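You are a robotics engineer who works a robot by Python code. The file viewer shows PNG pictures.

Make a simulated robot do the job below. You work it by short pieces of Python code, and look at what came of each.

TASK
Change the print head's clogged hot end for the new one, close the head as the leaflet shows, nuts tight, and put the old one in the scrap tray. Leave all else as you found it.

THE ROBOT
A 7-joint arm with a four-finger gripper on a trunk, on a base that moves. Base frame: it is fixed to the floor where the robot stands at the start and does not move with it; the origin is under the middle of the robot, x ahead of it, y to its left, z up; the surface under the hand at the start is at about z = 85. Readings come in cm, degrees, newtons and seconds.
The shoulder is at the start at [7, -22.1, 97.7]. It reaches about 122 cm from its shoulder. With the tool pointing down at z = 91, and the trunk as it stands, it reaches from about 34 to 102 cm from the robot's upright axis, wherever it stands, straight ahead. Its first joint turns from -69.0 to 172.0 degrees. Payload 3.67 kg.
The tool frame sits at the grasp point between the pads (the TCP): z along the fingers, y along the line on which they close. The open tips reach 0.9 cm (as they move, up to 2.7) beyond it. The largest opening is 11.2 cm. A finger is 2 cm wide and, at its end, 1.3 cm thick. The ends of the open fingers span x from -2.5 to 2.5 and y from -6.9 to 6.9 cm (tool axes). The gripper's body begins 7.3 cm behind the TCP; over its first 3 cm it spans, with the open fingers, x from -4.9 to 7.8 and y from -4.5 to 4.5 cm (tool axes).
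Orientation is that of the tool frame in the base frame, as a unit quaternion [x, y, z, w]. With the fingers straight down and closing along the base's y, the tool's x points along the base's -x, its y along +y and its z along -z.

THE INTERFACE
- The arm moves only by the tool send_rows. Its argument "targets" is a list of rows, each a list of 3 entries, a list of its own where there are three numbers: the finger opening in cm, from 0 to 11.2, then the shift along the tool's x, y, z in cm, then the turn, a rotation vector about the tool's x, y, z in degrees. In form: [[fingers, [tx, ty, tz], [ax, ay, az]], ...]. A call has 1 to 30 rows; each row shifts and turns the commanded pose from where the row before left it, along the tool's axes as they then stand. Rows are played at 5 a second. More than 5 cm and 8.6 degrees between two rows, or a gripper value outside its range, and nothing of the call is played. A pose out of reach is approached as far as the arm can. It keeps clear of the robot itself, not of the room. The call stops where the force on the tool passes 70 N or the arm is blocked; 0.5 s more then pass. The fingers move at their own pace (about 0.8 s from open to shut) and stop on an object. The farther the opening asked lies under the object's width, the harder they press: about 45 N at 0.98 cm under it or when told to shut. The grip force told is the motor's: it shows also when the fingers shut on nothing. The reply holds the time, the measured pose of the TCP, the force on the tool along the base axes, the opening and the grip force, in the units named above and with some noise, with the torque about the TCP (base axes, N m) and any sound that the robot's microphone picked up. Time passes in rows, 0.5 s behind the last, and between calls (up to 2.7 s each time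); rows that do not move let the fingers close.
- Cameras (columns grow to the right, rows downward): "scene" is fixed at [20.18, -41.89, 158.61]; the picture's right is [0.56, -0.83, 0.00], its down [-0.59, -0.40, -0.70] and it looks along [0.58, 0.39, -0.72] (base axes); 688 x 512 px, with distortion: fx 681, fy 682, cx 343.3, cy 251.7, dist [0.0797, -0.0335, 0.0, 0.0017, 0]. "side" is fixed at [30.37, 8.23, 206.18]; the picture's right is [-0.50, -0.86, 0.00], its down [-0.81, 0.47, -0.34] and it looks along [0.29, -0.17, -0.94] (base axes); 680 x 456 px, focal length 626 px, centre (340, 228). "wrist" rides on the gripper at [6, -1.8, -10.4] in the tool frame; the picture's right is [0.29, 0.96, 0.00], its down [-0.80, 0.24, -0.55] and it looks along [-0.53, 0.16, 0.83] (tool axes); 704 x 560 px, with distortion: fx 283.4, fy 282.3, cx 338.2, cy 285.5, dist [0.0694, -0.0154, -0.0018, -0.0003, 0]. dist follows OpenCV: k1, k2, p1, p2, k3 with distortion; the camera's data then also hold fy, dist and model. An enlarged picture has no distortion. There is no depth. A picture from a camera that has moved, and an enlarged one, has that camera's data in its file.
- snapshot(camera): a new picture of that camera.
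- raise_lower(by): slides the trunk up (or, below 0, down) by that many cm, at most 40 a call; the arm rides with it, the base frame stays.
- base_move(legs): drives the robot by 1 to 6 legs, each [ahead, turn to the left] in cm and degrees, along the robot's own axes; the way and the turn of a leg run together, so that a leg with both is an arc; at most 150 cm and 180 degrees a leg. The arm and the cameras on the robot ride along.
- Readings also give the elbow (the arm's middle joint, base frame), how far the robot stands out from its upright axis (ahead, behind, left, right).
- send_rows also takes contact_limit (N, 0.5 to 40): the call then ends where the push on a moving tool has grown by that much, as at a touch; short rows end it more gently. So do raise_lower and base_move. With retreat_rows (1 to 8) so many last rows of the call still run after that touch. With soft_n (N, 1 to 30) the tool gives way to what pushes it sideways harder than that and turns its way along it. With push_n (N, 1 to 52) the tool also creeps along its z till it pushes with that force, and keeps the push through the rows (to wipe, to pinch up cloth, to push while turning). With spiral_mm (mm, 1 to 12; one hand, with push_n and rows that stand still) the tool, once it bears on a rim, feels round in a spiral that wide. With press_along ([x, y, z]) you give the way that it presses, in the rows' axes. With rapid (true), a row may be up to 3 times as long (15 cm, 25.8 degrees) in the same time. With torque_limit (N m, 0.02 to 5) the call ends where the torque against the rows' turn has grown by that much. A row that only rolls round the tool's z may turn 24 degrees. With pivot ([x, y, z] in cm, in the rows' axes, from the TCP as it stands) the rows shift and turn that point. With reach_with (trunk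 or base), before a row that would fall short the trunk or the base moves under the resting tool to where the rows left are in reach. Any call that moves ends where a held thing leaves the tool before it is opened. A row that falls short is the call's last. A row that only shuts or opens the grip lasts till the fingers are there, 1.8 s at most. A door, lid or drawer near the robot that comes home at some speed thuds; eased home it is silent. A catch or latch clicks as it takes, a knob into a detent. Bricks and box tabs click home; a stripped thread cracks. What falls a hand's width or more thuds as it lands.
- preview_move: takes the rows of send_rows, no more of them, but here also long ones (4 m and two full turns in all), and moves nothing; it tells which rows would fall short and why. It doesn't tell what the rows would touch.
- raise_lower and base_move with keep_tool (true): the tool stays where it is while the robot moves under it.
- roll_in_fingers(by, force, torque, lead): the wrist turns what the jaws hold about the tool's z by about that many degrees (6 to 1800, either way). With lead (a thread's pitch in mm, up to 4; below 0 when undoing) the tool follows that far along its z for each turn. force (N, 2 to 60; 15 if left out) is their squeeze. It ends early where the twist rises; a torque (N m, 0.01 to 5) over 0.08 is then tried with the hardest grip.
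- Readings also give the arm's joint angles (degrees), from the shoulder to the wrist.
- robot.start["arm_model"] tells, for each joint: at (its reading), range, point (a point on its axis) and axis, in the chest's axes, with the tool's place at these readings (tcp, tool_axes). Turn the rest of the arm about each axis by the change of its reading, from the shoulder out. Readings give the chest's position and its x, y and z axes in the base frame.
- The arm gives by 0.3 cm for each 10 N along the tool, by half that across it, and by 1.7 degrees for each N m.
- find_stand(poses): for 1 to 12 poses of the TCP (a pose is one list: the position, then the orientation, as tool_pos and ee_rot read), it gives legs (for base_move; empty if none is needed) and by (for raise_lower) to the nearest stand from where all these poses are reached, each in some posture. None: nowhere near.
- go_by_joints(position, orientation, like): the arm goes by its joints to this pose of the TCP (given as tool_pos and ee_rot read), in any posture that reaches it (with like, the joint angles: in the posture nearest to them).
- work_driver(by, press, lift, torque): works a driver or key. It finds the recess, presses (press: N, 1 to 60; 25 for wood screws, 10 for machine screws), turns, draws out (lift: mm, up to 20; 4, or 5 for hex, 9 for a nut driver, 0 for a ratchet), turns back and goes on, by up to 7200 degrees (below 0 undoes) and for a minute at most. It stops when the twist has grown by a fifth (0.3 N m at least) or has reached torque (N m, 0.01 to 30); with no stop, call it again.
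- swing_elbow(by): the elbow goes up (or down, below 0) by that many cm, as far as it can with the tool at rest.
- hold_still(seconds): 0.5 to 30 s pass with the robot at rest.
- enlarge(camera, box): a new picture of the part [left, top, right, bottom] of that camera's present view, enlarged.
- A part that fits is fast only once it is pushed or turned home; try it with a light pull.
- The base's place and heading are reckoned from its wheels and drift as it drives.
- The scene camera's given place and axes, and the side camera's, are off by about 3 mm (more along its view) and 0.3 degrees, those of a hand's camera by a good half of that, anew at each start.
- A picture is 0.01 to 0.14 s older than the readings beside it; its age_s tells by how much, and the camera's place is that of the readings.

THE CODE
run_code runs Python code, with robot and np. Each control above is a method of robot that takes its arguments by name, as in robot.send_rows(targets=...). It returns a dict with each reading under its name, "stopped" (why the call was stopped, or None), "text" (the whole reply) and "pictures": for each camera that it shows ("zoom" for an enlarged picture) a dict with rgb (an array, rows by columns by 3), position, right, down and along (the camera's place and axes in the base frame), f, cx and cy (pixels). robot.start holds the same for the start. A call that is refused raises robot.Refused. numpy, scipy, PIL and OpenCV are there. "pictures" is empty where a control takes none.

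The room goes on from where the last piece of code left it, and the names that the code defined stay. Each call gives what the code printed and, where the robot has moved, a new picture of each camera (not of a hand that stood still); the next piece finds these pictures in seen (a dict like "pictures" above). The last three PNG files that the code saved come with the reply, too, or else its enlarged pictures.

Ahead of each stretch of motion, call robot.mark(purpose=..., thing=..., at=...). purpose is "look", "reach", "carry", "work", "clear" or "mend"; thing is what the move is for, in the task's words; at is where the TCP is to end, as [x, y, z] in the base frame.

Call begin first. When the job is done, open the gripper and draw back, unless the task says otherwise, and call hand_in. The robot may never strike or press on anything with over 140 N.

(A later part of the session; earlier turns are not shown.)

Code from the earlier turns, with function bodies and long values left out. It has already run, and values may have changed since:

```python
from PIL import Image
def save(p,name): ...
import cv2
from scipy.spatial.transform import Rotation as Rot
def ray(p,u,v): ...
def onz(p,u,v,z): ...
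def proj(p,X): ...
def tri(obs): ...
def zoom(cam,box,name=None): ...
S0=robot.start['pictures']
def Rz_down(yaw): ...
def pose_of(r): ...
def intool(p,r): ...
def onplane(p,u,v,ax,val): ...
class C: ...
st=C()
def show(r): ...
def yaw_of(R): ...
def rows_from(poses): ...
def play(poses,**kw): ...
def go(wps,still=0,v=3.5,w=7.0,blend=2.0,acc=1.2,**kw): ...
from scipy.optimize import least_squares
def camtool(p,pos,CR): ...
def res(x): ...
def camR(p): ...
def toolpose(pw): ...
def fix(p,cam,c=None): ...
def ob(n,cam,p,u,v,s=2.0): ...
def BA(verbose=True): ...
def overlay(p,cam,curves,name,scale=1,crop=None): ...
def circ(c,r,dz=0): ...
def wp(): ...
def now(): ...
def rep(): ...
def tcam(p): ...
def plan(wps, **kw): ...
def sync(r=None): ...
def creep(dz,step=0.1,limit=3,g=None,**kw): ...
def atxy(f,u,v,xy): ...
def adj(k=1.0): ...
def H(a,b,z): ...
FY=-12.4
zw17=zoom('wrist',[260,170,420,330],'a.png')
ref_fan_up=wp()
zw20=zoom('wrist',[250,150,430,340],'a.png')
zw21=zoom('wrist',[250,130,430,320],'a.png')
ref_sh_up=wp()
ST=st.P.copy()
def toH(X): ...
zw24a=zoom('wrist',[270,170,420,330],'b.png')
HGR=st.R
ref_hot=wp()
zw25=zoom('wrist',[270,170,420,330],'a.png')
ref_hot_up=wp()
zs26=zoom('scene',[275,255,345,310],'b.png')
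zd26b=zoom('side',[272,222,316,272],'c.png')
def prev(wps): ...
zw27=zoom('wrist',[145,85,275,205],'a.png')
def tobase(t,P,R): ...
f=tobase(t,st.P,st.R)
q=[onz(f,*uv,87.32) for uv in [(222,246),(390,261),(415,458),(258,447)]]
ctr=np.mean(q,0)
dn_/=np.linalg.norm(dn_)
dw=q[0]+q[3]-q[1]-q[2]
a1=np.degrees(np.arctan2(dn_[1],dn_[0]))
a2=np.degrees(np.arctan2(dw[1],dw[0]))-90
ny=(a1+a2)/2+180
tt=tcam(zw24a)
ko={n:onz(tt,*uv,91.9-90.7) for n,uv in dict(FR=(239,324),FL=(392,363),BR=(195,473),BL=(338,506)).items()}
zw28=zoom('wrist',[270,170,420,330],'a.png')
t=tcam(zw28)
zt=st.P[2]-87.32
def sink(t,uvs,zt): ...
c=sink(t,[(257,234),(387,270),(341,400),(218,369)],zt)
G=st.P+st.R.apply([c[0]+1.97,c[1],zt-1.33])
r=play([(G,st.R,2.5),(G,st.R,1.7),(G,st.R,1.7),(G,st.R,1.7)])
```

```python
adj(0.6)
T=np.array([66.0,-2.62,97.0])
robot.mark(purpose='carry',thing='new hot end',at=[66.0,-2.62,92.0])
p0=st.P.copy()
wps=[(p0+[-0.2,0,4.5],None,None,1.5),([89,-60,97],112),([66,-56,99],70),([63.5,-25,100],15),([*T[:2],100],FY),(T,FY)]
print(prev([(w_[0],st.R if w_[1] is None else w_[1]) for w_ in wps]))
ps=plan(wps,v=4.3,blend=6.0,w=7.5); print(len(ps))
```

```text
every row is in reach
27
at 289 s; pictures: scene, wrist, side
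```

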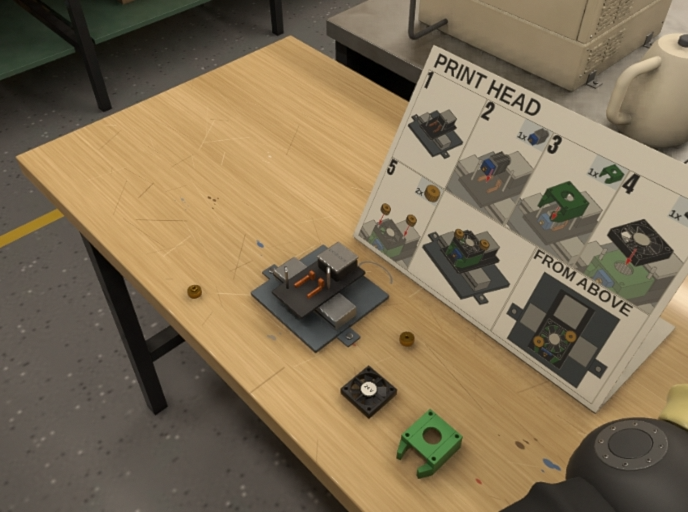

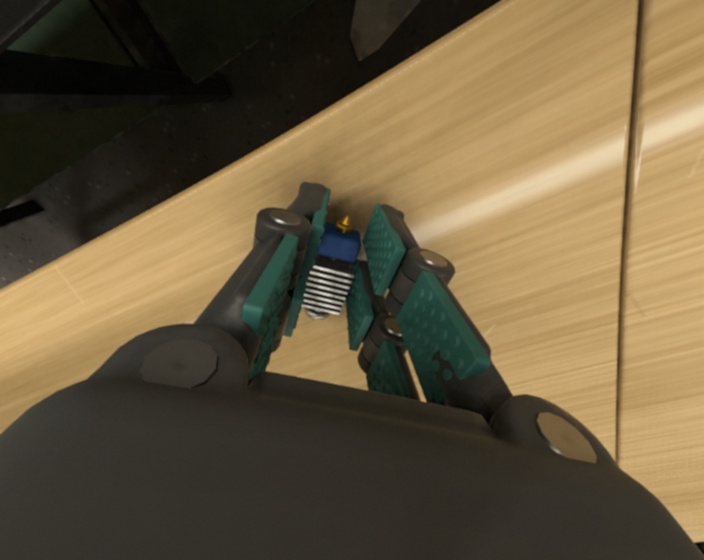

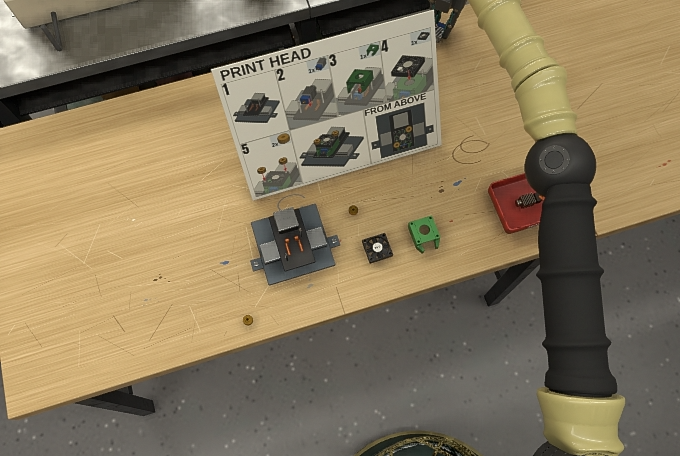

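```python
r=play(ps+[ps[-1]])
assert not r['stopped']
print(r['elbow'],r['chest position']); rep()
zw30=zoom('wrist',[270,170,420,330],'a.png'); cur=wp()
zs30=zoom('scene',[260,235,360,310],'c.png')
```

```text
{'stopped': None, 'time_s': 296.0, 'tool_pos': [66.04, -2.49, 97.05], 'ee_rot': [0.11, 0.994, 0.001, -0.001], 'ft_force': [0.0, 0.2, -1.3], 'ft_torque': [0.01, 0.01, -0.02], 'grip_width': 2.21, 'finger_force': 18.7, 'joint angles': [141.9, 22.1, 48.8, 106.5, -45.5, -67.3, 69.6]}
  meas-cmd [0.04 0.13 0.05] rot [ 0.126  0.102 -0.23 ] yaw -12.63
   ["joints allow a turn about the tool's z of: [150.0, -260.0]"]
[39.05, -39.34, 135.41] [0.03, -0.1, 97.94]
true [66.131 -2.508 97.097] true-cmd [0.131 0.112 0.097] rot [ 0.06  -0.063 -0.194]
at 296 s; pictures: scene, wrist, side, a.png, c.png
```

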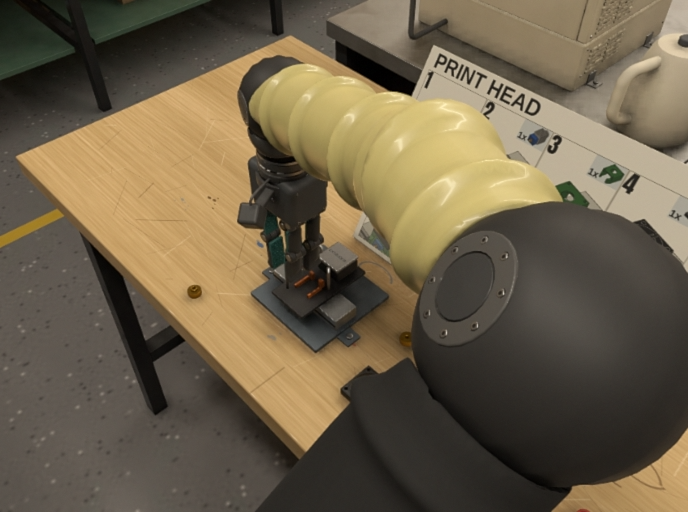

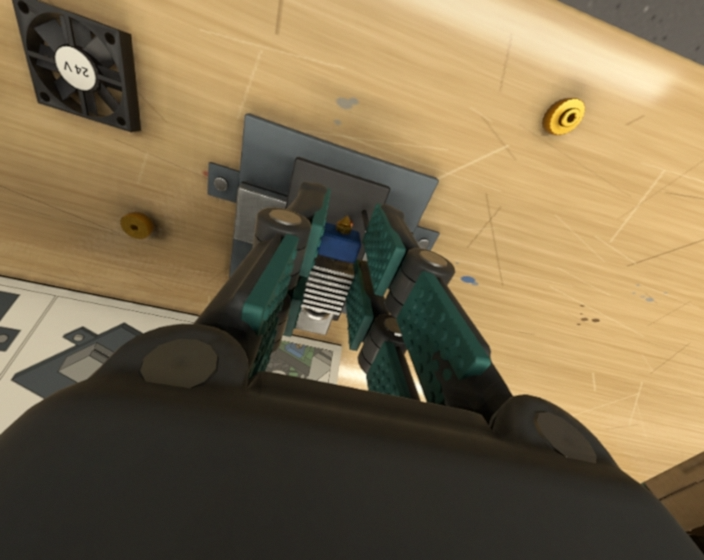

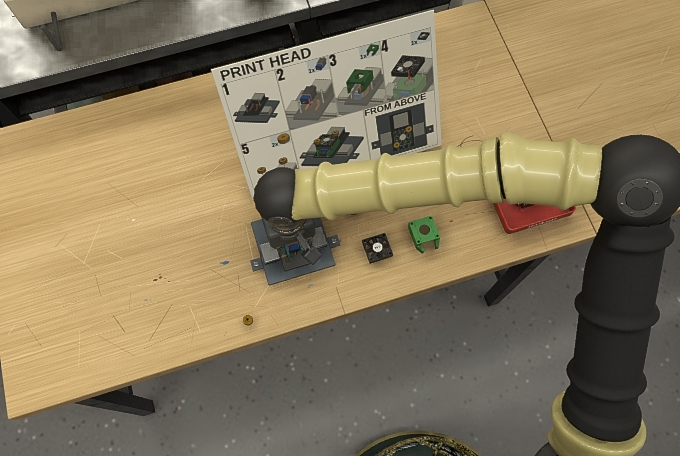

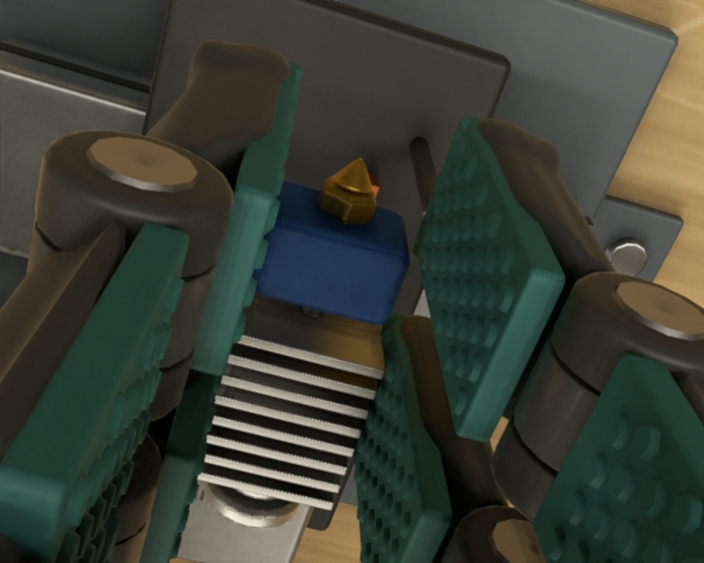

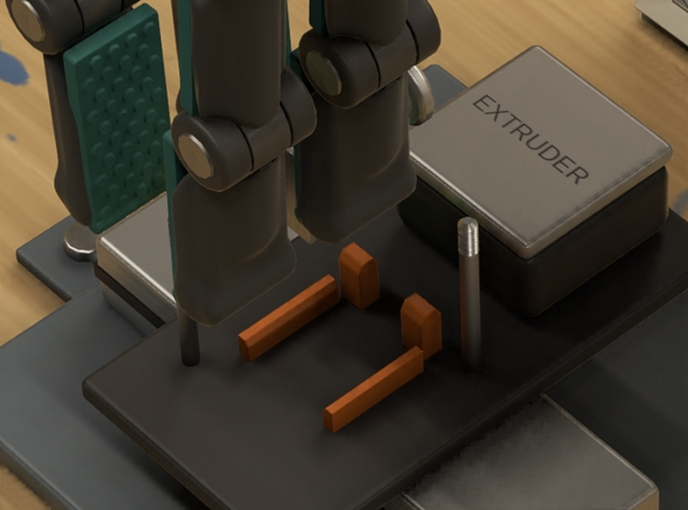

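```python
ZT=85.12
def gray(p):
    g=cv2.cvtColor(np.asarray(p['rgb']).astype('uint8'),cv2.COLOR_RGB2GRAY).astype(np.float32); return np.log(g+5)
def woodmask(p):
    hsv=cv2.cvtColor(np.asarray(p['rgb']).astype('uint8'),cv2.COLOR_RGB2HSV)
    m=((hsv[...,0]>10)&(hsv[...,0]<26)&(hsv[...,1]>45)&(hsv[...,1]<175)&(hsv[...,2]>110)).astype('uint8')
    m=cv2.morphologyEx(m,cv2.MORPH_CLOSE,np.ones((9,9),'uint8')); m=cv2.morphologyEx(m,cv2.MORPH_OPEN,np.ones((15,15),'uint8'))
    return cv2.erode(m,np.ones((9,9),'uint8'))
RES=0.05; X0,X1,Y0,Y1=48,86,-40,28
gx,gy=np.meshgrid(np.arange(X0,X1,RES),np.arange(Y0,Y1,RES),indexing='ij'); GP=np.c_[gx.ravel(),gy.ravel(),np.full(gx.size,ZT)]
def ortho(p,P,R):
    f=tobase(tcam(p),P,R); D=GP-f['position']; zz=D@f['along']; ok=(zz>0.55*np.linalg.norm(D,axis=1))
    uv=proj(f,GP); uv[~ok]=-100; mx=uv[:,0].reshape(gx.shape).astype(np.float32); my=uv[:,1].reshape(gx.shape).astype(np.float32)
    g=cv2.remap(gray(p),mx,my,cv2.INTER_CUBIC); m=cv2.remap(woodmask(p),mx,my,cv2.INTER_NEAREST)
    return cv2.GaussianBlur(g,(0,0),1.2)-cv2.GaussianBlur(g,(0,0),6),m
def locate(p,P,R,ref,it=2,verbose=True):
    g0,m0=ref
    for k in range(it):
        g1,m1=ortho(p,P,R); f=tobase(tcam(p),P,R); h=24;s=12 if k==0 else 5; A=[];B=[];W=[]
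        for i in range(h+s,g0.shape[0]-h-s,24):
            for j in range(h+s,g0.shape[1]-h-s,24):
                if not(m0[i-h-6:i+h+6,j-h-6:j+h+6].all() and m1[i-h-6:i+h+6,j-h-6:j+h+6].all()): continue
                c=cv2.matchTemplate(g1[i-h-s:i+h+s,j-h-s:j+h+s],g0[i-h:i+h,j-h:j+h],cv2.TM_CCOEFF_NORMED)
                a,b=np.unravel_index(c.argmax(),c.shape)
                if c[a,b]<0.6 or min(a,b)==0 or max(a,b)==2*s: continue
                Hh=-np.array([[c[a+1,b]-2*c[a,b]+c[a-1,b],(c[a+1,b+1]+c[a-1,b-1]-c[a+1,b-1]-c[a-1,b+1])/4],[0,c[a,b+1]-2*c[a,b]+c[a,b-1]]]); Hh[1,0]=Hh[0,1]
                if np.linalg.eigvalsh(Hh)[0]<=1e-4: continue
                d=np.linalg.solve(Hh,[(c[a+1,b]-c[a-1,b])/2,(c[a,b+1]-c[a,b-1])/2])
                if np.abs(d).max()>1.5: continue
                A.append([gx[i,j],gy[i,j],ZT]); B.append([gx[i,j]+(a-s+d[0])*RES,gy[i,j]+(b-s+d[1])*RES,ZT]); W.append(np.linalg.cholesky(Hh/max(1-c[a,b],0.05)).T)
        A=np.array(A);B=np.array(B);W=np.array(W)
        Dt=R.inv().apply(B-f['position']); ct=tcam(p)['position']
        def res(x):
            R2=Rot.from_rotvec(x[3:],degrees=True)*R; o=P+x[:3]+R2.apply(ct); d=R2.apply(Dt); Q=o+d*((ZT-o[2])/d[:,2])[:,None]
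            return np.r_[np.einsum('nij,nj->ni',W,(Q-A)[:,:2]/RES).ravel()*5,x[3:]/0.5*0.3]
        s_=least_squares(res,np.zeros(6),loss='soft_l1'); P=P+s_.x[:3]; R=Rot.from_rotvec(s_.x[3:],degrees=True)*R
    if verbose: print('n',len(A),'rms',np.sqrt(np.mean(s_.fun**2)).round(2),'P',P,'yaw',round(yaw_of(R),2),'z',R.apply([0,0,1]),'sd',np.sqrt(np.diag(np.linalg.inv(s_.jac.T@s_.jac))))
    return P,R
def tp(p): P,R=toolpose(p); return P,Rot.from_matrix(R)
Pref=np.array([66.04,-2.65,97.0]); Rref=HGR
REF=ortho(ref_hot_up,Pref,Rref)
L={}
for n,p in [('hot',ref_hot),('cur',cur),('fanup',ref_fan_up),('shup',ref_sh_up),('start',S0['wrist'])]:
    print(n,tp(p)[0],round(yaw_of(tp(p)[1]),2),tp(p)[1].apply([0,0,1])); L[n]=locate(p,*tp(p),REF)
Image.fromarray(np.clip(128+REF[0]*REF[1]*1500,0,255).astype('uint8')).save('a.png')
```

```text
hot [66.216 -2.653 91.933] -12.51 [-0.006  0.001 -1.   ]
n 185 rms 1.18 P [66.135 -2.741 91.994] yaw -12.45 z [-0.007  0.002 -1.   ] sd [0.002 0.003 0.003 0.008 0.016 0.004]
cur [66.131 -2.508 97.097] -12.59 [ 0.001  0.001 -1.   ]
n 311 rms 1.34 P [66.194 -2.529 97.015] yaw -12.56 z [ 0.001  0.002 -1.   ] sd [0.002 0.002 0.002 0.004 0.01  0.002]
fanup [68.13  -3.101 96.063] -12.51 [ 0.     0.005 -1.   ]
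n 249 rms 1.67 P [68.072 -3.083 96.039] yaw -12.41 z [-0.001  0.006 -1.   ] sd [0.002 0.003 0.002 0.006 0.013 0.003]
shup [67.827 -3.036 96.876] -12.46 [ 0.003 -0.001 -1.   ]
n 254 rms 1.77 P [67.892 -3.146 96.856] yaw -12.38 z [ 0.005 -0.003 -1.   ] sd [0.003 0.003 0.002 0.006 0.013 0.003]
start [ 63.531  -1.799 107.661] 0.01 [ 0.  0. -1.]
n 131 rms 0.81 P [ 63.62   -1.767 107.592] yaw 0.03 z [ 0.001 -0.    -1.   ] sd [0.017 0.009 0.006 0.018 0.044 0.005]
at 296 s; pictures: a.png
```

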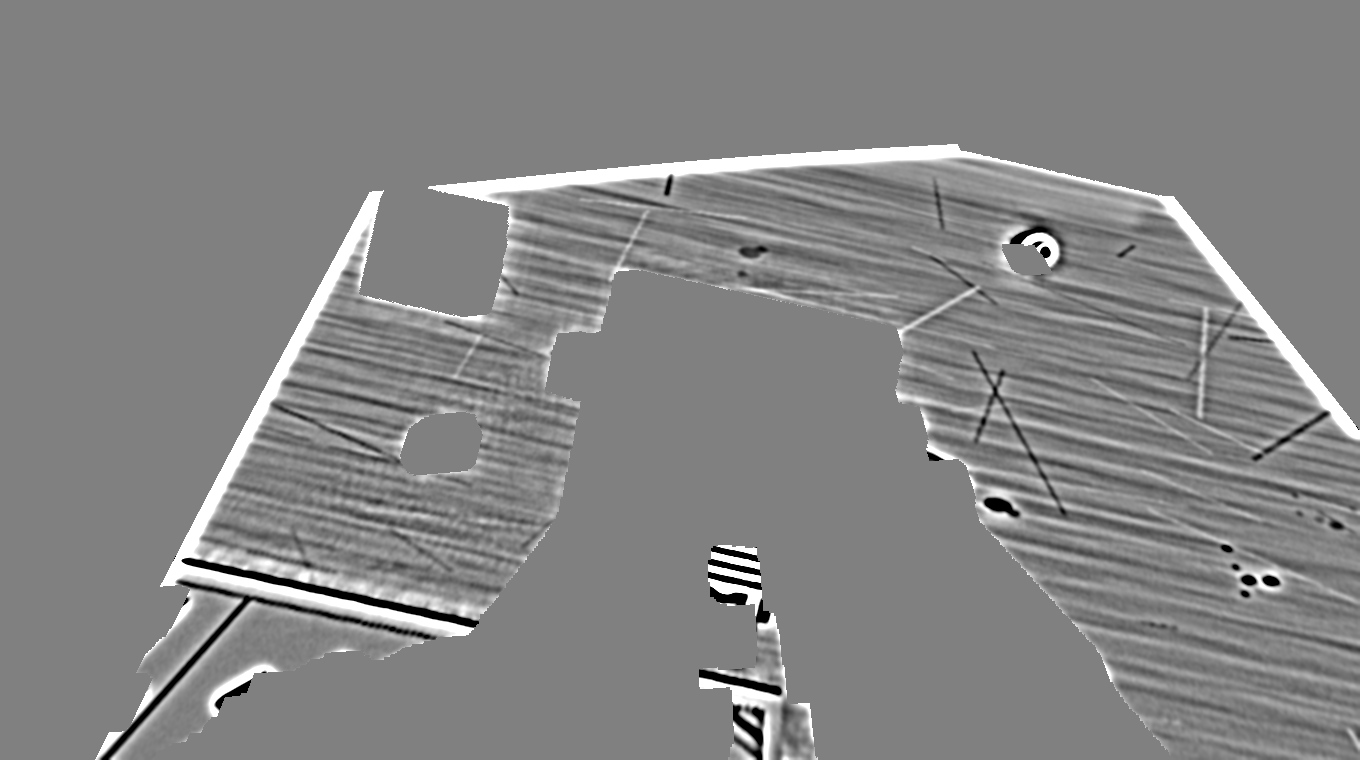

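```python
def vis(verbose=True):
    p=wp(); return locate(p,*tp(p),REF,verbose=verbose)
Ph,Rh=L['hot']
co=sink(tcam(zw24a),[(239,324),(392,363),(338,506),(195,473)],Ph[2]-90.7)
SEAT=Ph+Rh.apply(co); print('seat',SEAT,toH(SEAT))
for zt in (1.25,1.35): cn=sink(tcam(zw30),[(236,334),(385,372),(332,510),(195,479)],zt)
cn=sink(tcam(zw30),[(236,334),(385,372),(332,510),(195,479)],1.33)
Rt=Rz_down(-12.4); HT=SEAT-Rt.apply([cn[0],0.0,cn[2]]); print('target',HT,toH(HT))
st.P,st.R=L['cur']
r=go([([HT[0],HT[1],96.3],Rt),([HT[0],HT[1],93.7],Rt)],v=0.7,blend=0.3,contact_limit=3,still=1)
Pv,Rv=vis(); print(Pv-HT)
zw31=zoom('wrist',[270,170,420,330],'a.png')
zs31=zoom('scene',[270,245,350,310],'c.png')
```

```text
ctr [-1.897  0.036  1.294] len 2.583559031401339 wid 2.145518387557208 ang -0.21129964366877294 -0.426352942724634
seat [67.986 -3.112 90.687] [ 0.054 -0.031 90.687]
ctr [-1.998  0.008  1.25 ] len 2.516989251102882 wid 2.072398202104258 ang -0.30024493257805307 -0.4933302361878589
ctr [-2.067  0.023  1.35 ] len 2.5387775803304606 wid 2.0903379268362183 ang -0.3002449325780474 -0.4933302361878873
ctr [-2.053  0.02   1.33 ] len 2.5344199144849457 wid 2.086749981889826 ang -0.3002449325780469 -0.4933302361878589
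target [65.981 -2.672 92.017] [-1.999 -0.035 92.017]
{'stopped': None, 'time_s': 297.8, 'tool_pos': [65.91, -2.76, 93.9], 'ee_rot': [0.11, 0.994, 0.001, -0.001], 'ft_force': [0.2, -0.3, -1.1], 'ft_torque': [-0.01, 0.02, 0.02], 'grip_width': 2.21, 'finger_force': 18.8, 'joint angles': [140.5, 21.9, 47.5, 108.3, -47.3, -64.3, 70.8]}
  meas-cmd [-0.071 -0.088  0.2  ] rot [ 0.126  0.102 -0.23 ] yaw -12.63
   ["joints allow a turn about the tool's z of: [150.0, -260.0]"]
n 227 rms 2.11 P [66.034 -2.745 93.783] yaw -12.58 z [-0.001  0.004 -1.   ] sd [0.002 0.003 0.004 0.01  0.015 0.003]
[ 0.052 -0.073  1.766]
at 298 s; pictures: scene, wrist, side, a.png, c.png
```

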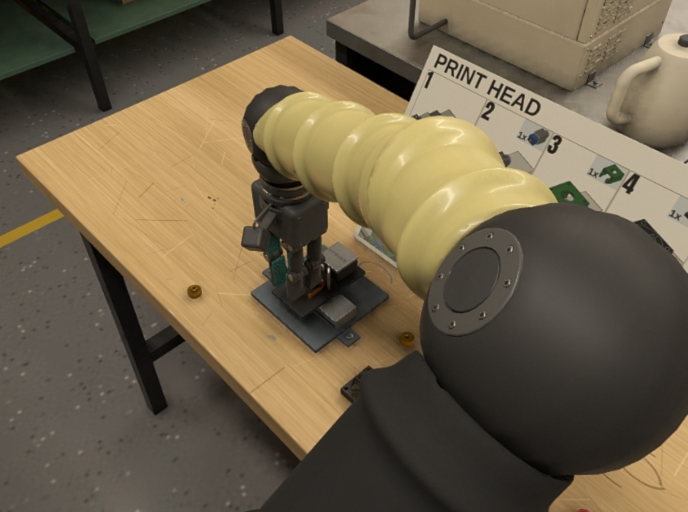

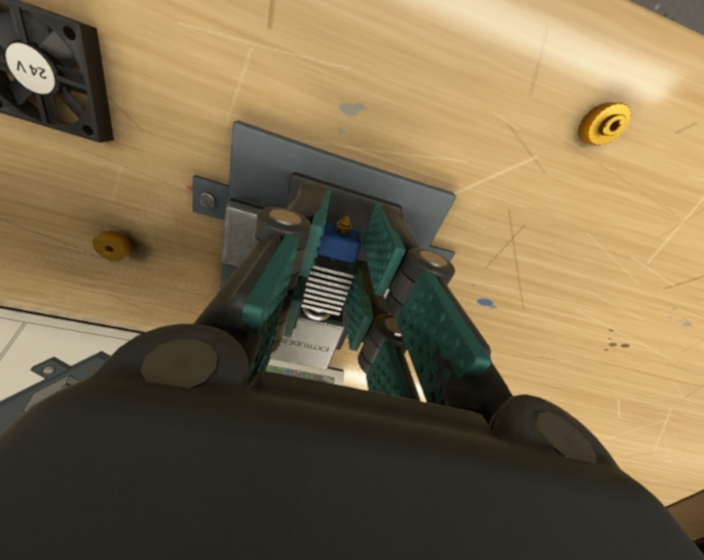

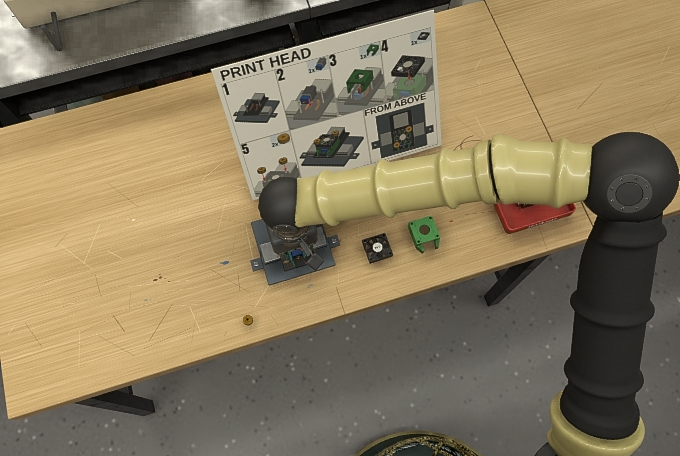

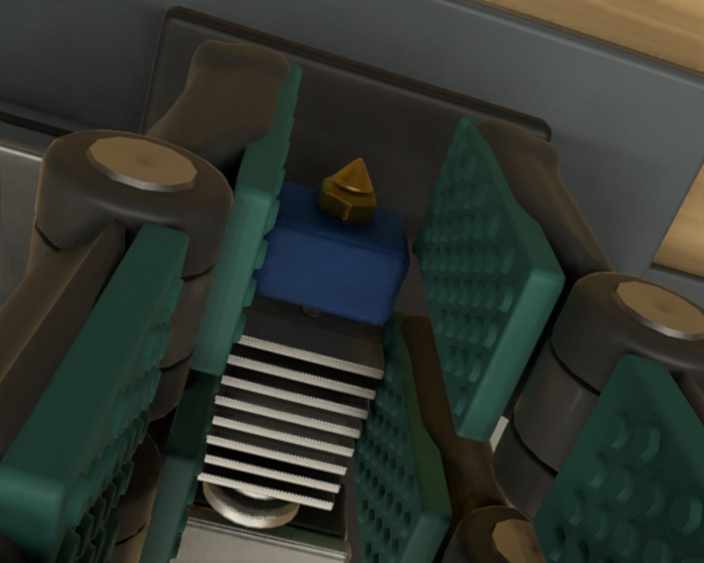

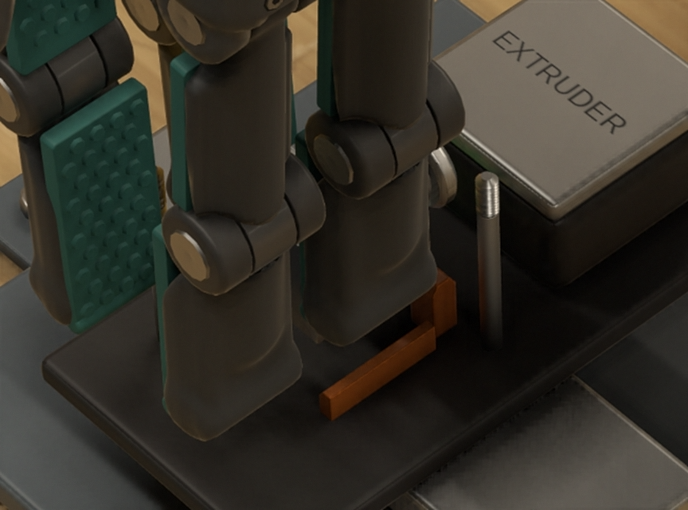

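```python
st.P=Pv.copy()
zs_=np.r_[np.linspace(93.6,93.2,3),np.arange(93.05,91.65,-0.12)]
r=play([(np.array([HT[0]-0.02,HT[1],z]),st.R,st.g) for z in zs_],contact_limit=4)
Pv,Rv=vis(); print(Pv-HT)
zw32=zoom('wrist',[270,170,420,330],'a.png')
zs32=zoom('scene',[270,245,350,310],'c.png')
```

```text
{'stopped': "stopped in row 15: the force on the tool changed by as much as was asked; the commanded pose now lies on the row's line, as far along as the tool got", 'time_s': 301.5, 'tool_pos': [65.82, -2.62, 92.02], 'ee_rot': [0.105, 0.994, 0.001, 0.0], 'ft_force': [-0.1, 1.7, 0.4], 'ft_torque': [-0.01, 0.0, 0.02], 'grip_width': 2.21, 'finger_force': 18.2, 'joint angles': [139.4, 21.7, 47.1, 109.1, -48.6, -62.9, 71.3]}
  meas-cmd [-0.141  0.052  0.29 ] rot [ 0.114 -0.012  0.34 ] yaw -12.06
   ["joints allow a turn about the tool's z of: [150.0, -260.0]", "stopped in row 15: the force on the tool changed by as much as was asked; the commanded pose now lies on the row's line, as far along as the tool got"]
n 175 rms 1.23 P [65.964 -2.692 92.041] yaw -12.11 z [-0.002  0.003 -1.   ] sd [0.002 0.004 0.004 0.005 0.017 0.005]
[-0.018 -0.02   0.024]
at 301 s; pictures: scene, wrist, side, a.png, c.png
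```

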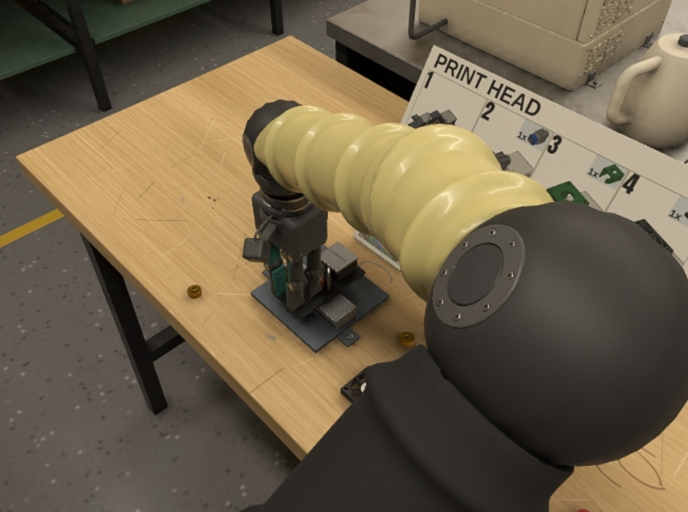

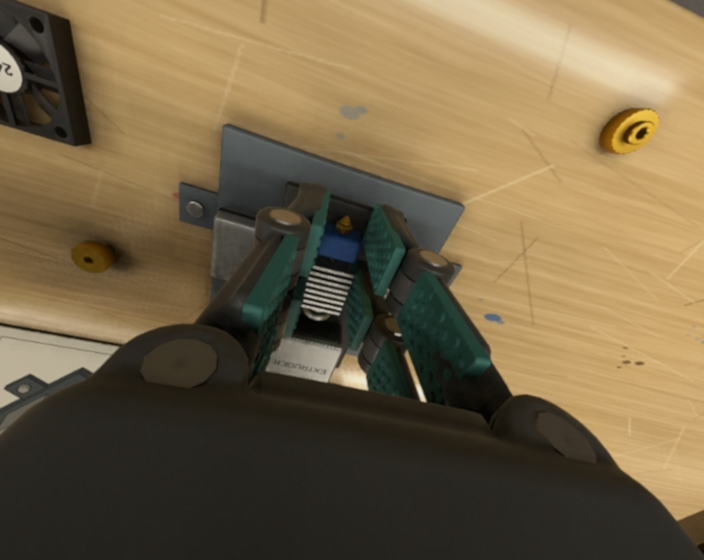

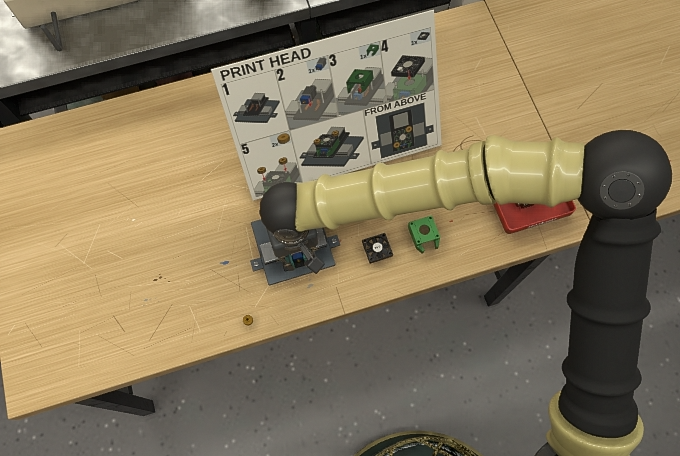

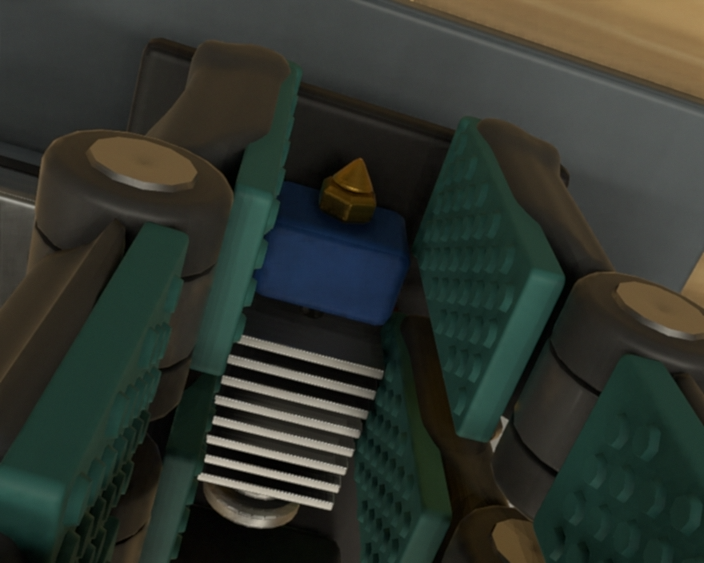

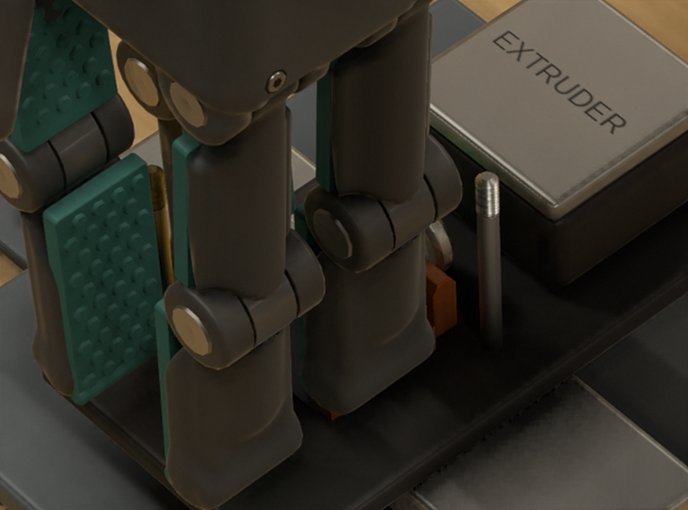

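```python
st.P,st.R=Pv.copy(),Rv
robot.mark(purpose='clear',thing='new hot end',at=[float(Pv[0]),float(Pv[1]),96.6])
ps=[(st.P,st.R,2.6),(st.P,st.R,3.0)]; st.g=3.0
r=play(ps+plan([([Pv[0],Pv[1],96.6],None,3.0)],v=1.0),contact_limit=5)
Pv,Rv=vis()
zw33=zoom('wrist',[270,170,420,330],'a.png')
zs33=zoom('scene',[280,265,335,310],'c.png')
```

```text
{'stopped': None, 'time_s': 304.4, 'tool_pos': [65.76, -2.65, 96.62], 'ee_rot': [0.105, 0.994, 0.001, 0.0], 'ft_force': [0.4, -0.4, -0.2], 'ft_torque': [0.06, 0.01, -0.03], 'grip_width': 3.03, 'finger_force': 0.1, 'joint angles': [141.9, 22.2, 48.6, 107.1, -45.8, -66.9, 69.5]}
  meas-cmd [-0.204  0.042  0.02 ] rot [-0.07  -0.099  0.048] yaw -12.06
   ["joints allow a turn about the tool's z of: [150.0, -260.0]"]
n 300 rms 1.37 P [65.928 -2.686 96.616] yaw -12.11 z [ 0.     0.002 -1.   ] sd [0.002 0.002 0.002 0.004 0.01  0.002]
at 304 s; pictures: scene, wrist, side, a.png, c.png
```

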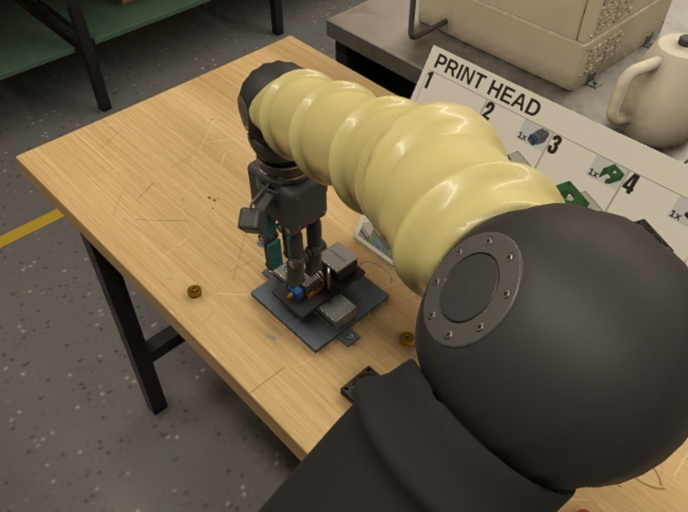

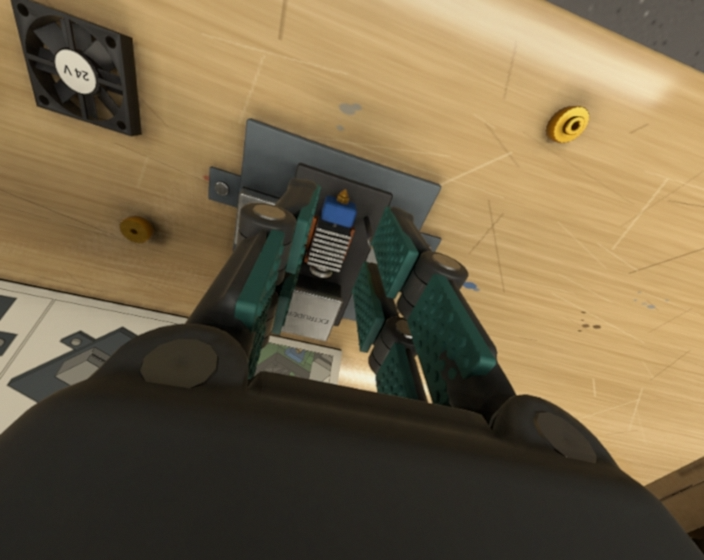

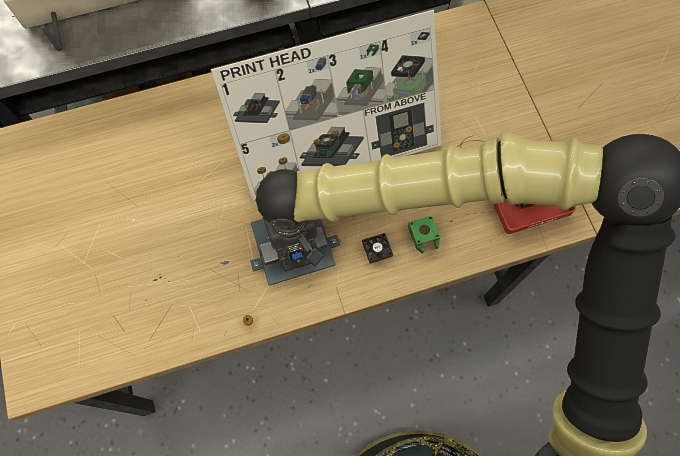

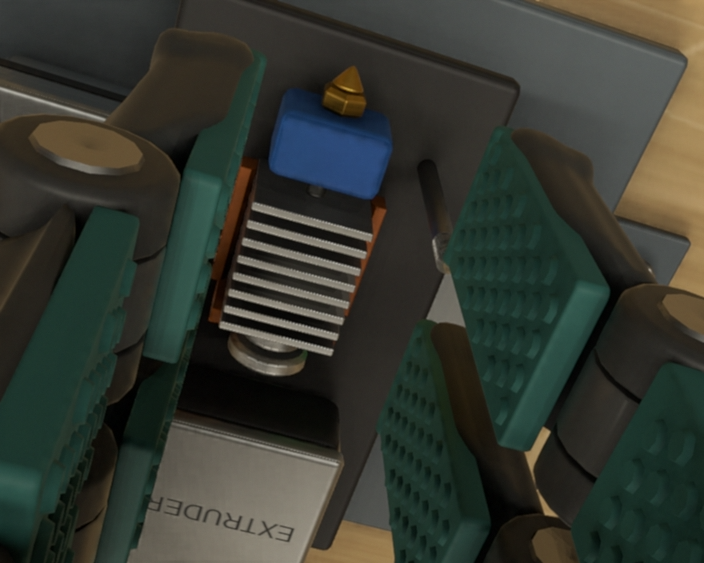

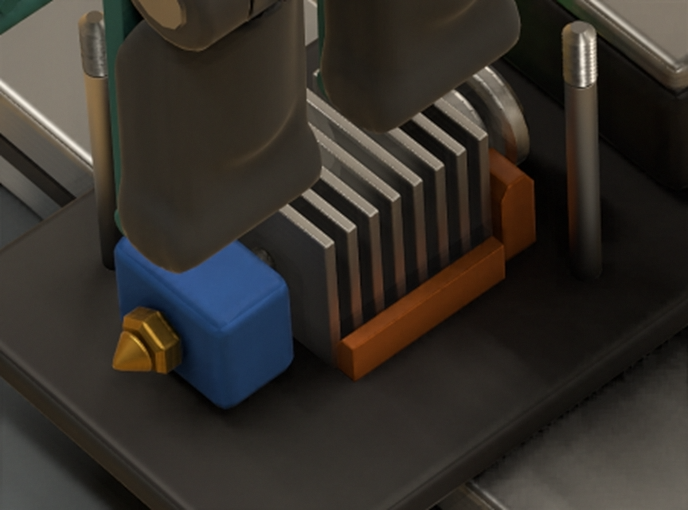

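```python
st.P,st.R=Pv.copy(),Rv
robot.mark(purpose='reach',thing='shroud',at=[float(x) for x in ST])
p0=st.P.copy()
r=go([(p0+[0,0,1.5],None,3.0),([*ST[:2],96.5],FY,6.3),([*ST[:2],91.2],FY,None,2.5)],blend=3.5)
assert not r['stopped']
adj(0.6)
zw34=zoom('wrist',[250,130,430,320],'a.png')
print(st.P,r['elbow'])
```

```text
{'stopped': None, 'time_s': 307.5, 'tool_pos': [58.16, -27.51, 91.23], 'ee_rot': [0.11, 0.994, -0.005, 0.001], 'ft_force': [-0.1, 0.5, 0.4], 'ft_torque': [-0.02, -0.03, -0.01], 'grip_width': 6.31, 'finger_force': 0.1, 'joint angles': [152.3, 49.3, 33.2, 123.7, -60.4, -70.5, 62.4]}
  meas-cmd [-0.238  0.146  0.03 ] rot [-0.582 -0.052 -0.23 ] yaw -12.63
   ["joints allow a turn about the tool's z of: [190.0, -240.0]"]
[ 58.327 -27.574  91.249] [26.41, -60.04, 127.8]
at 307 s; pictures: scene, wrist, side, a.png
```

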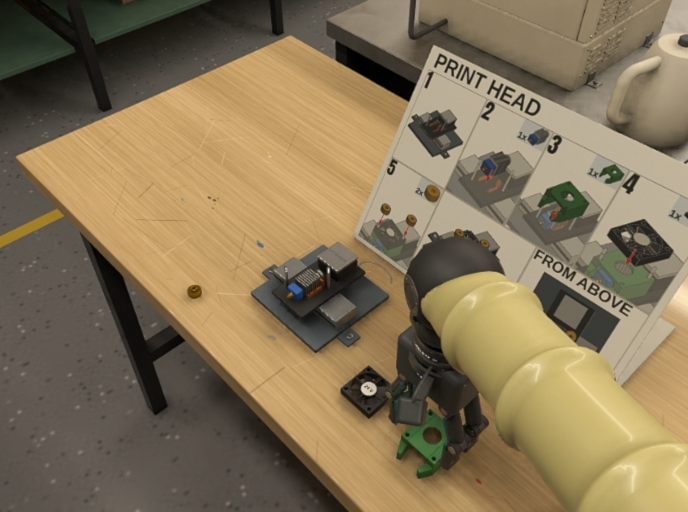

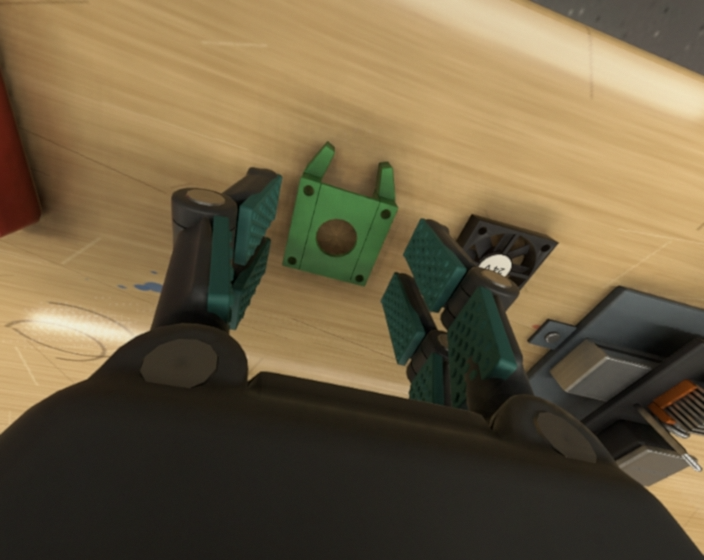

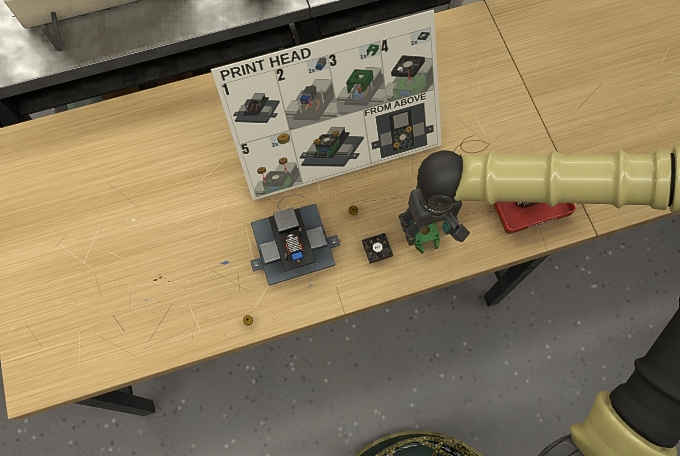

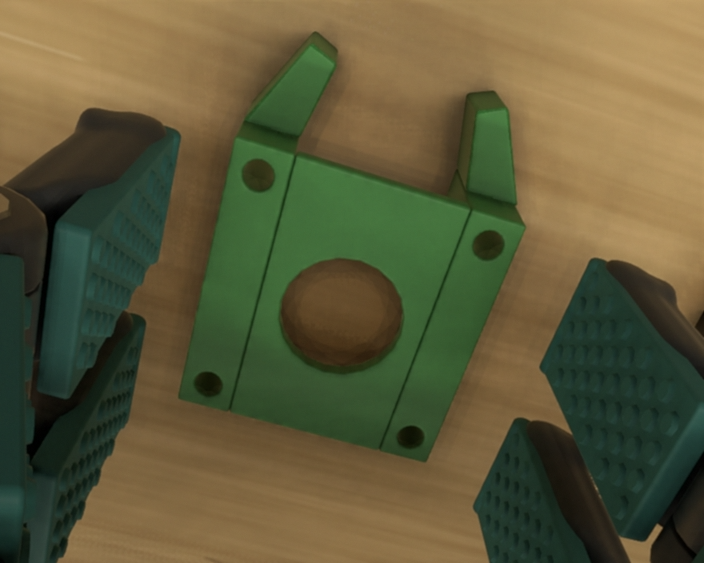

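```python
def quad(p,uvs,Rtool=None,s=2.0):
    # holes FR FL BL BR of a level 4 cm square, in the tool frame
    t=tcam(p); Mo=np.array([[s,-s,0],[s,s,0],[-s,s,0],[-s,-s,0]])
    def res(x):
        Rr=Rot.from_rotvec([x[4],x[5],x[3]],degrees=True); return np.r_[(proj(t,x[:3]+Rr.apply(Mo))-uvs).ravel(),x[4:]/0.6]
    s_=least_squares(res,[0,0,2,0,0,0]); print('quad',s_.x,np.abs(s_.fun).max().round(2)); return s_.x
q_old=quad(zw21,[(244,225),(520,306),(424,521),(187,463)])
q=quad(zw34,[(258,175),(488,245),(410,437),(208,384)])
c=st.P+st.R.apply(q[:3]); print(c)
yw=yaw_of(st.R)-q[3]; G=c+[0,0,0.80]; print(G,yw)
Rg=Rot.from_euler('x',0.2,degrees=True)*Rz_down(yw)
r=go([(G+[0,0,1.5],Rg),(G,Rg)],v=1.0,blend=0.3,contact_limit=5)
assert not r['stopped']
r=play([(G,st.R,5.4),(G,st.R,4.5),(G,st.R,4.5),(G,st.R,4.5)])
rep()
zw35=zoom('wrist',[250,130,430,320],'a.png')
```

```text
quad [-0.071 -0.01   0.928  0.074  0.06  -0.157] 0.27
quad [-0.183 -0.043  3.716  0.041 -0.051 -0.114] 0.3
[ 58.499 -27.674  87.534]
[ 58.499 -27.674  88.334] -12.596785607914082
{'stopped': None, 'time_s': 309.0, 'tool_pos': [58.56, -27.67, 88.43], 'ee_rot': [0.11, 0.994, 0.001, -0.003], 'ft_force': [0.2, -0.3, 0.0], 'ft_torque': [0.01, -0.01, -0.02], 'grip_width': 6.31, 'finger_force': 0.0, 'joint angles': [150.3, 49.0, 31.7, 124.2, -62.1, -67.6, 62.7]}
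  meas-cmd [0.061 0.004 0.096] rot [-0.048  0.329 -0.032] yaw -12.63
   ["joints allow a turn about the tool's z of: [190.0, -240.0]"]
{'stopped': None, 'time_s': 310.4, 'tool_pos': [58.53, -27.66, 88.4], 'ee_rot': [0.11, 0.994, 0.001, -0.003], 'ft_force': [0.4, 0.9, 0.5], 'ft_torque': [0.01, -0.04, 0.03], 'grip_width': 5.0, 'finger_force': 18.0, 'joint angles': [150.4, 49.1, 31.7, 124.3, -62.1, -67.6, 62.7]}
  meas-cmd [0.031 0.014 0.066] rot [-0.048  0.329 -0.032] yaw -12.63
   ['mean force: [0.04, 0.13, 0.38]', "joints allow a turn about the tool's z of: [190.0, -240.0]"]
true [ 58.496 -27.638  88.38 ] true-cmd [-0.003  0.036  0.046] rot [ 0.003  0.298 -0.056]
at 310 s; pictures: scene, wrist, side, a.png
```

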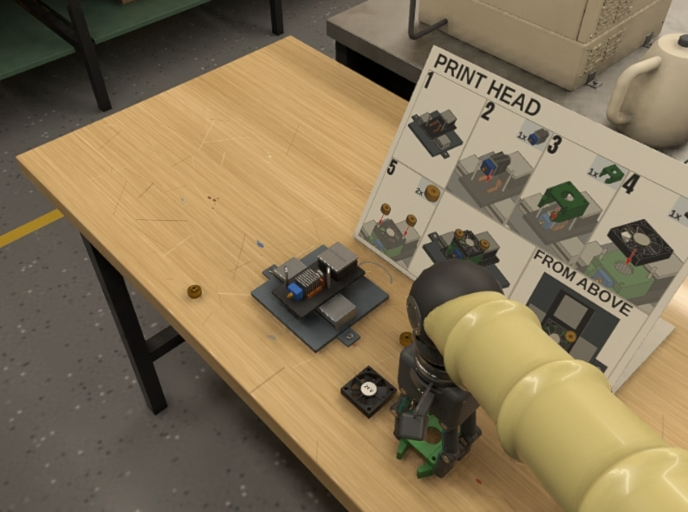

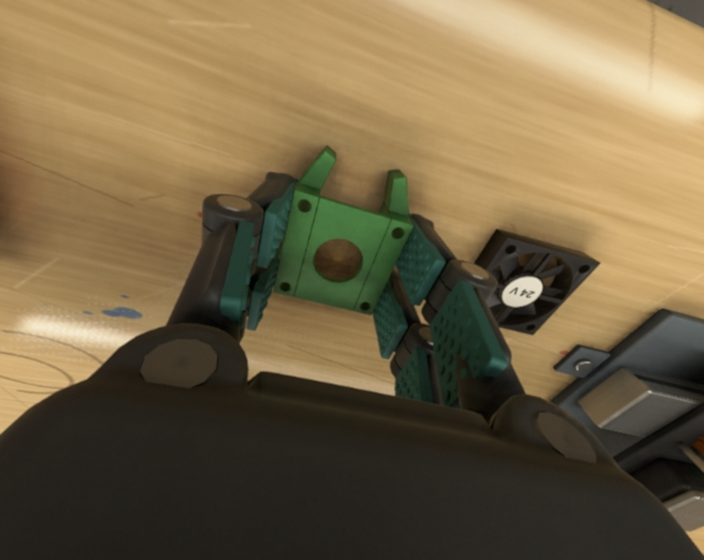

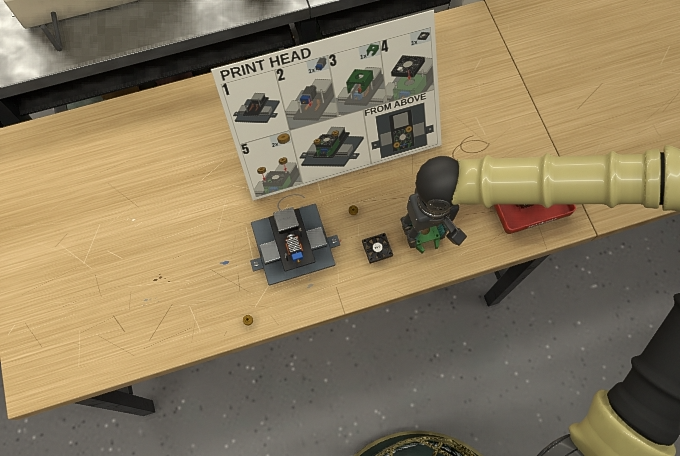

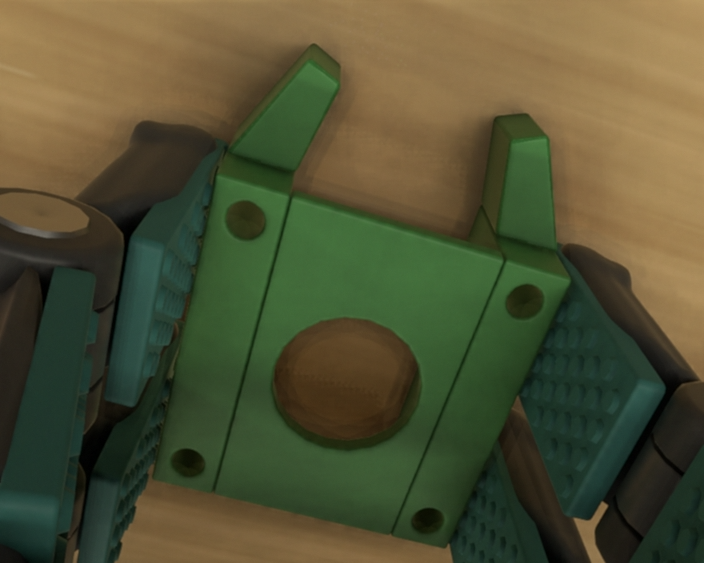

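```python
q_new=quad(zw35,[(245,220),(524,301),(427,521),(188,462)])
for p,P_,R_,uv in [(zw33,Pv,Rv,(429,168)),(zw30,*L['cur'],(420,147)),(zw25,Pref,Rref,(428,158))]:
    print(onz(tobase(tcam(p),P_,R_),*uv,88.5))
f=tobase(tcam(zw33),Pv,Rv); print('tip',onz(f,446,267,92.75))
def up(p,box,name,k=6):
    Image.fromarray(np.asarray(p['rgb']).astype('uint8')).crop(box).resize(((box[2]-box[0])*k,(box[3]-box[1])*k),Image.BICUBIC).save(name)
up(zw33,(400,145,480,285),'a.png'); 
im=Image.new('RGB',(960,600))
for i,(p,b) in enumerate([(zw20,(140,380,220,480)),(zw20,(490,220,570,320))]):
    im.paste(Image.fromarray(np.asarray(p['rgb']).astype('uint8')).crop(b).resize((480,600),Image.BICUBIC),(480*i,0))
im.save('b.png')
f=tobase(tcam(ref_hot_up),Pref,Rref); a=onz(f,248,118.5,85.6); b=onz(f,438.5,183,85.6); print(np.degrees(np.arctan2(*(b-a)[1::-1]))-90,np.linalg.norm(b-a))
f=fix(zs26,'scene'); a=onz(f,117,106,92.75); b=onz(f,512,117,92.75); print(a,b,np.degrees(np.arctan2(*(b-a)[1::-1]))+45,np.linalg.norm(b-a))
f=fix(zd26b,'side'); a=onz(f,265,288,92.75); b=onz(f,396,62,92.75); print(a,b,np.degrees(np.arctan2(*(b-a)[1::-1]))+45,np.linalg.norm(b-a))
qf=quad(zw17,[(231,104),(546,194),(439,445),(167,380)]); Pf,Rf=L['fanup']; print('fan centre up',Pf+Rf.apply(qf[:3]),yaw_of(Rf)-qf[3])
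Ps,Rs=L['shup']; print('shroud centre up',Ps+Rs.apply(q_old[:3]+[0,0,2.6]),yaw_of(Rs)-q_old[3])
```

```text
quad [ 0.034 -0.007  0.828 -0.1   -0.053 -0.539] 0.9
[66.452 -0.702 88.5  ]
[66.479 -0.722 88.5  ]
[66.463 -0.671 88.5  ]
tip [66.48  -0.791 92.75 ]
-12.472176456615486 13.759648790304164
[66.417 -0.708 92.75 ] [69.38 -5.48 92.75] -13.167580296733618 5.617147680211634
[66.363 -0.774 92.75 ] [69.354 -5.548 92.75 ] -12.925785792619187 5.633182265245743
quad [ 0.068 -0.005  1.513 -0.45   0.282 -0.07 ] 0.47
fan centre up [68.003 -3.064 94.526] -11.957163082067252
shroud centre up [67.975 -3.18  93.328] -12.458712983158472
at 310 s; pictures: a.png, b.png
```

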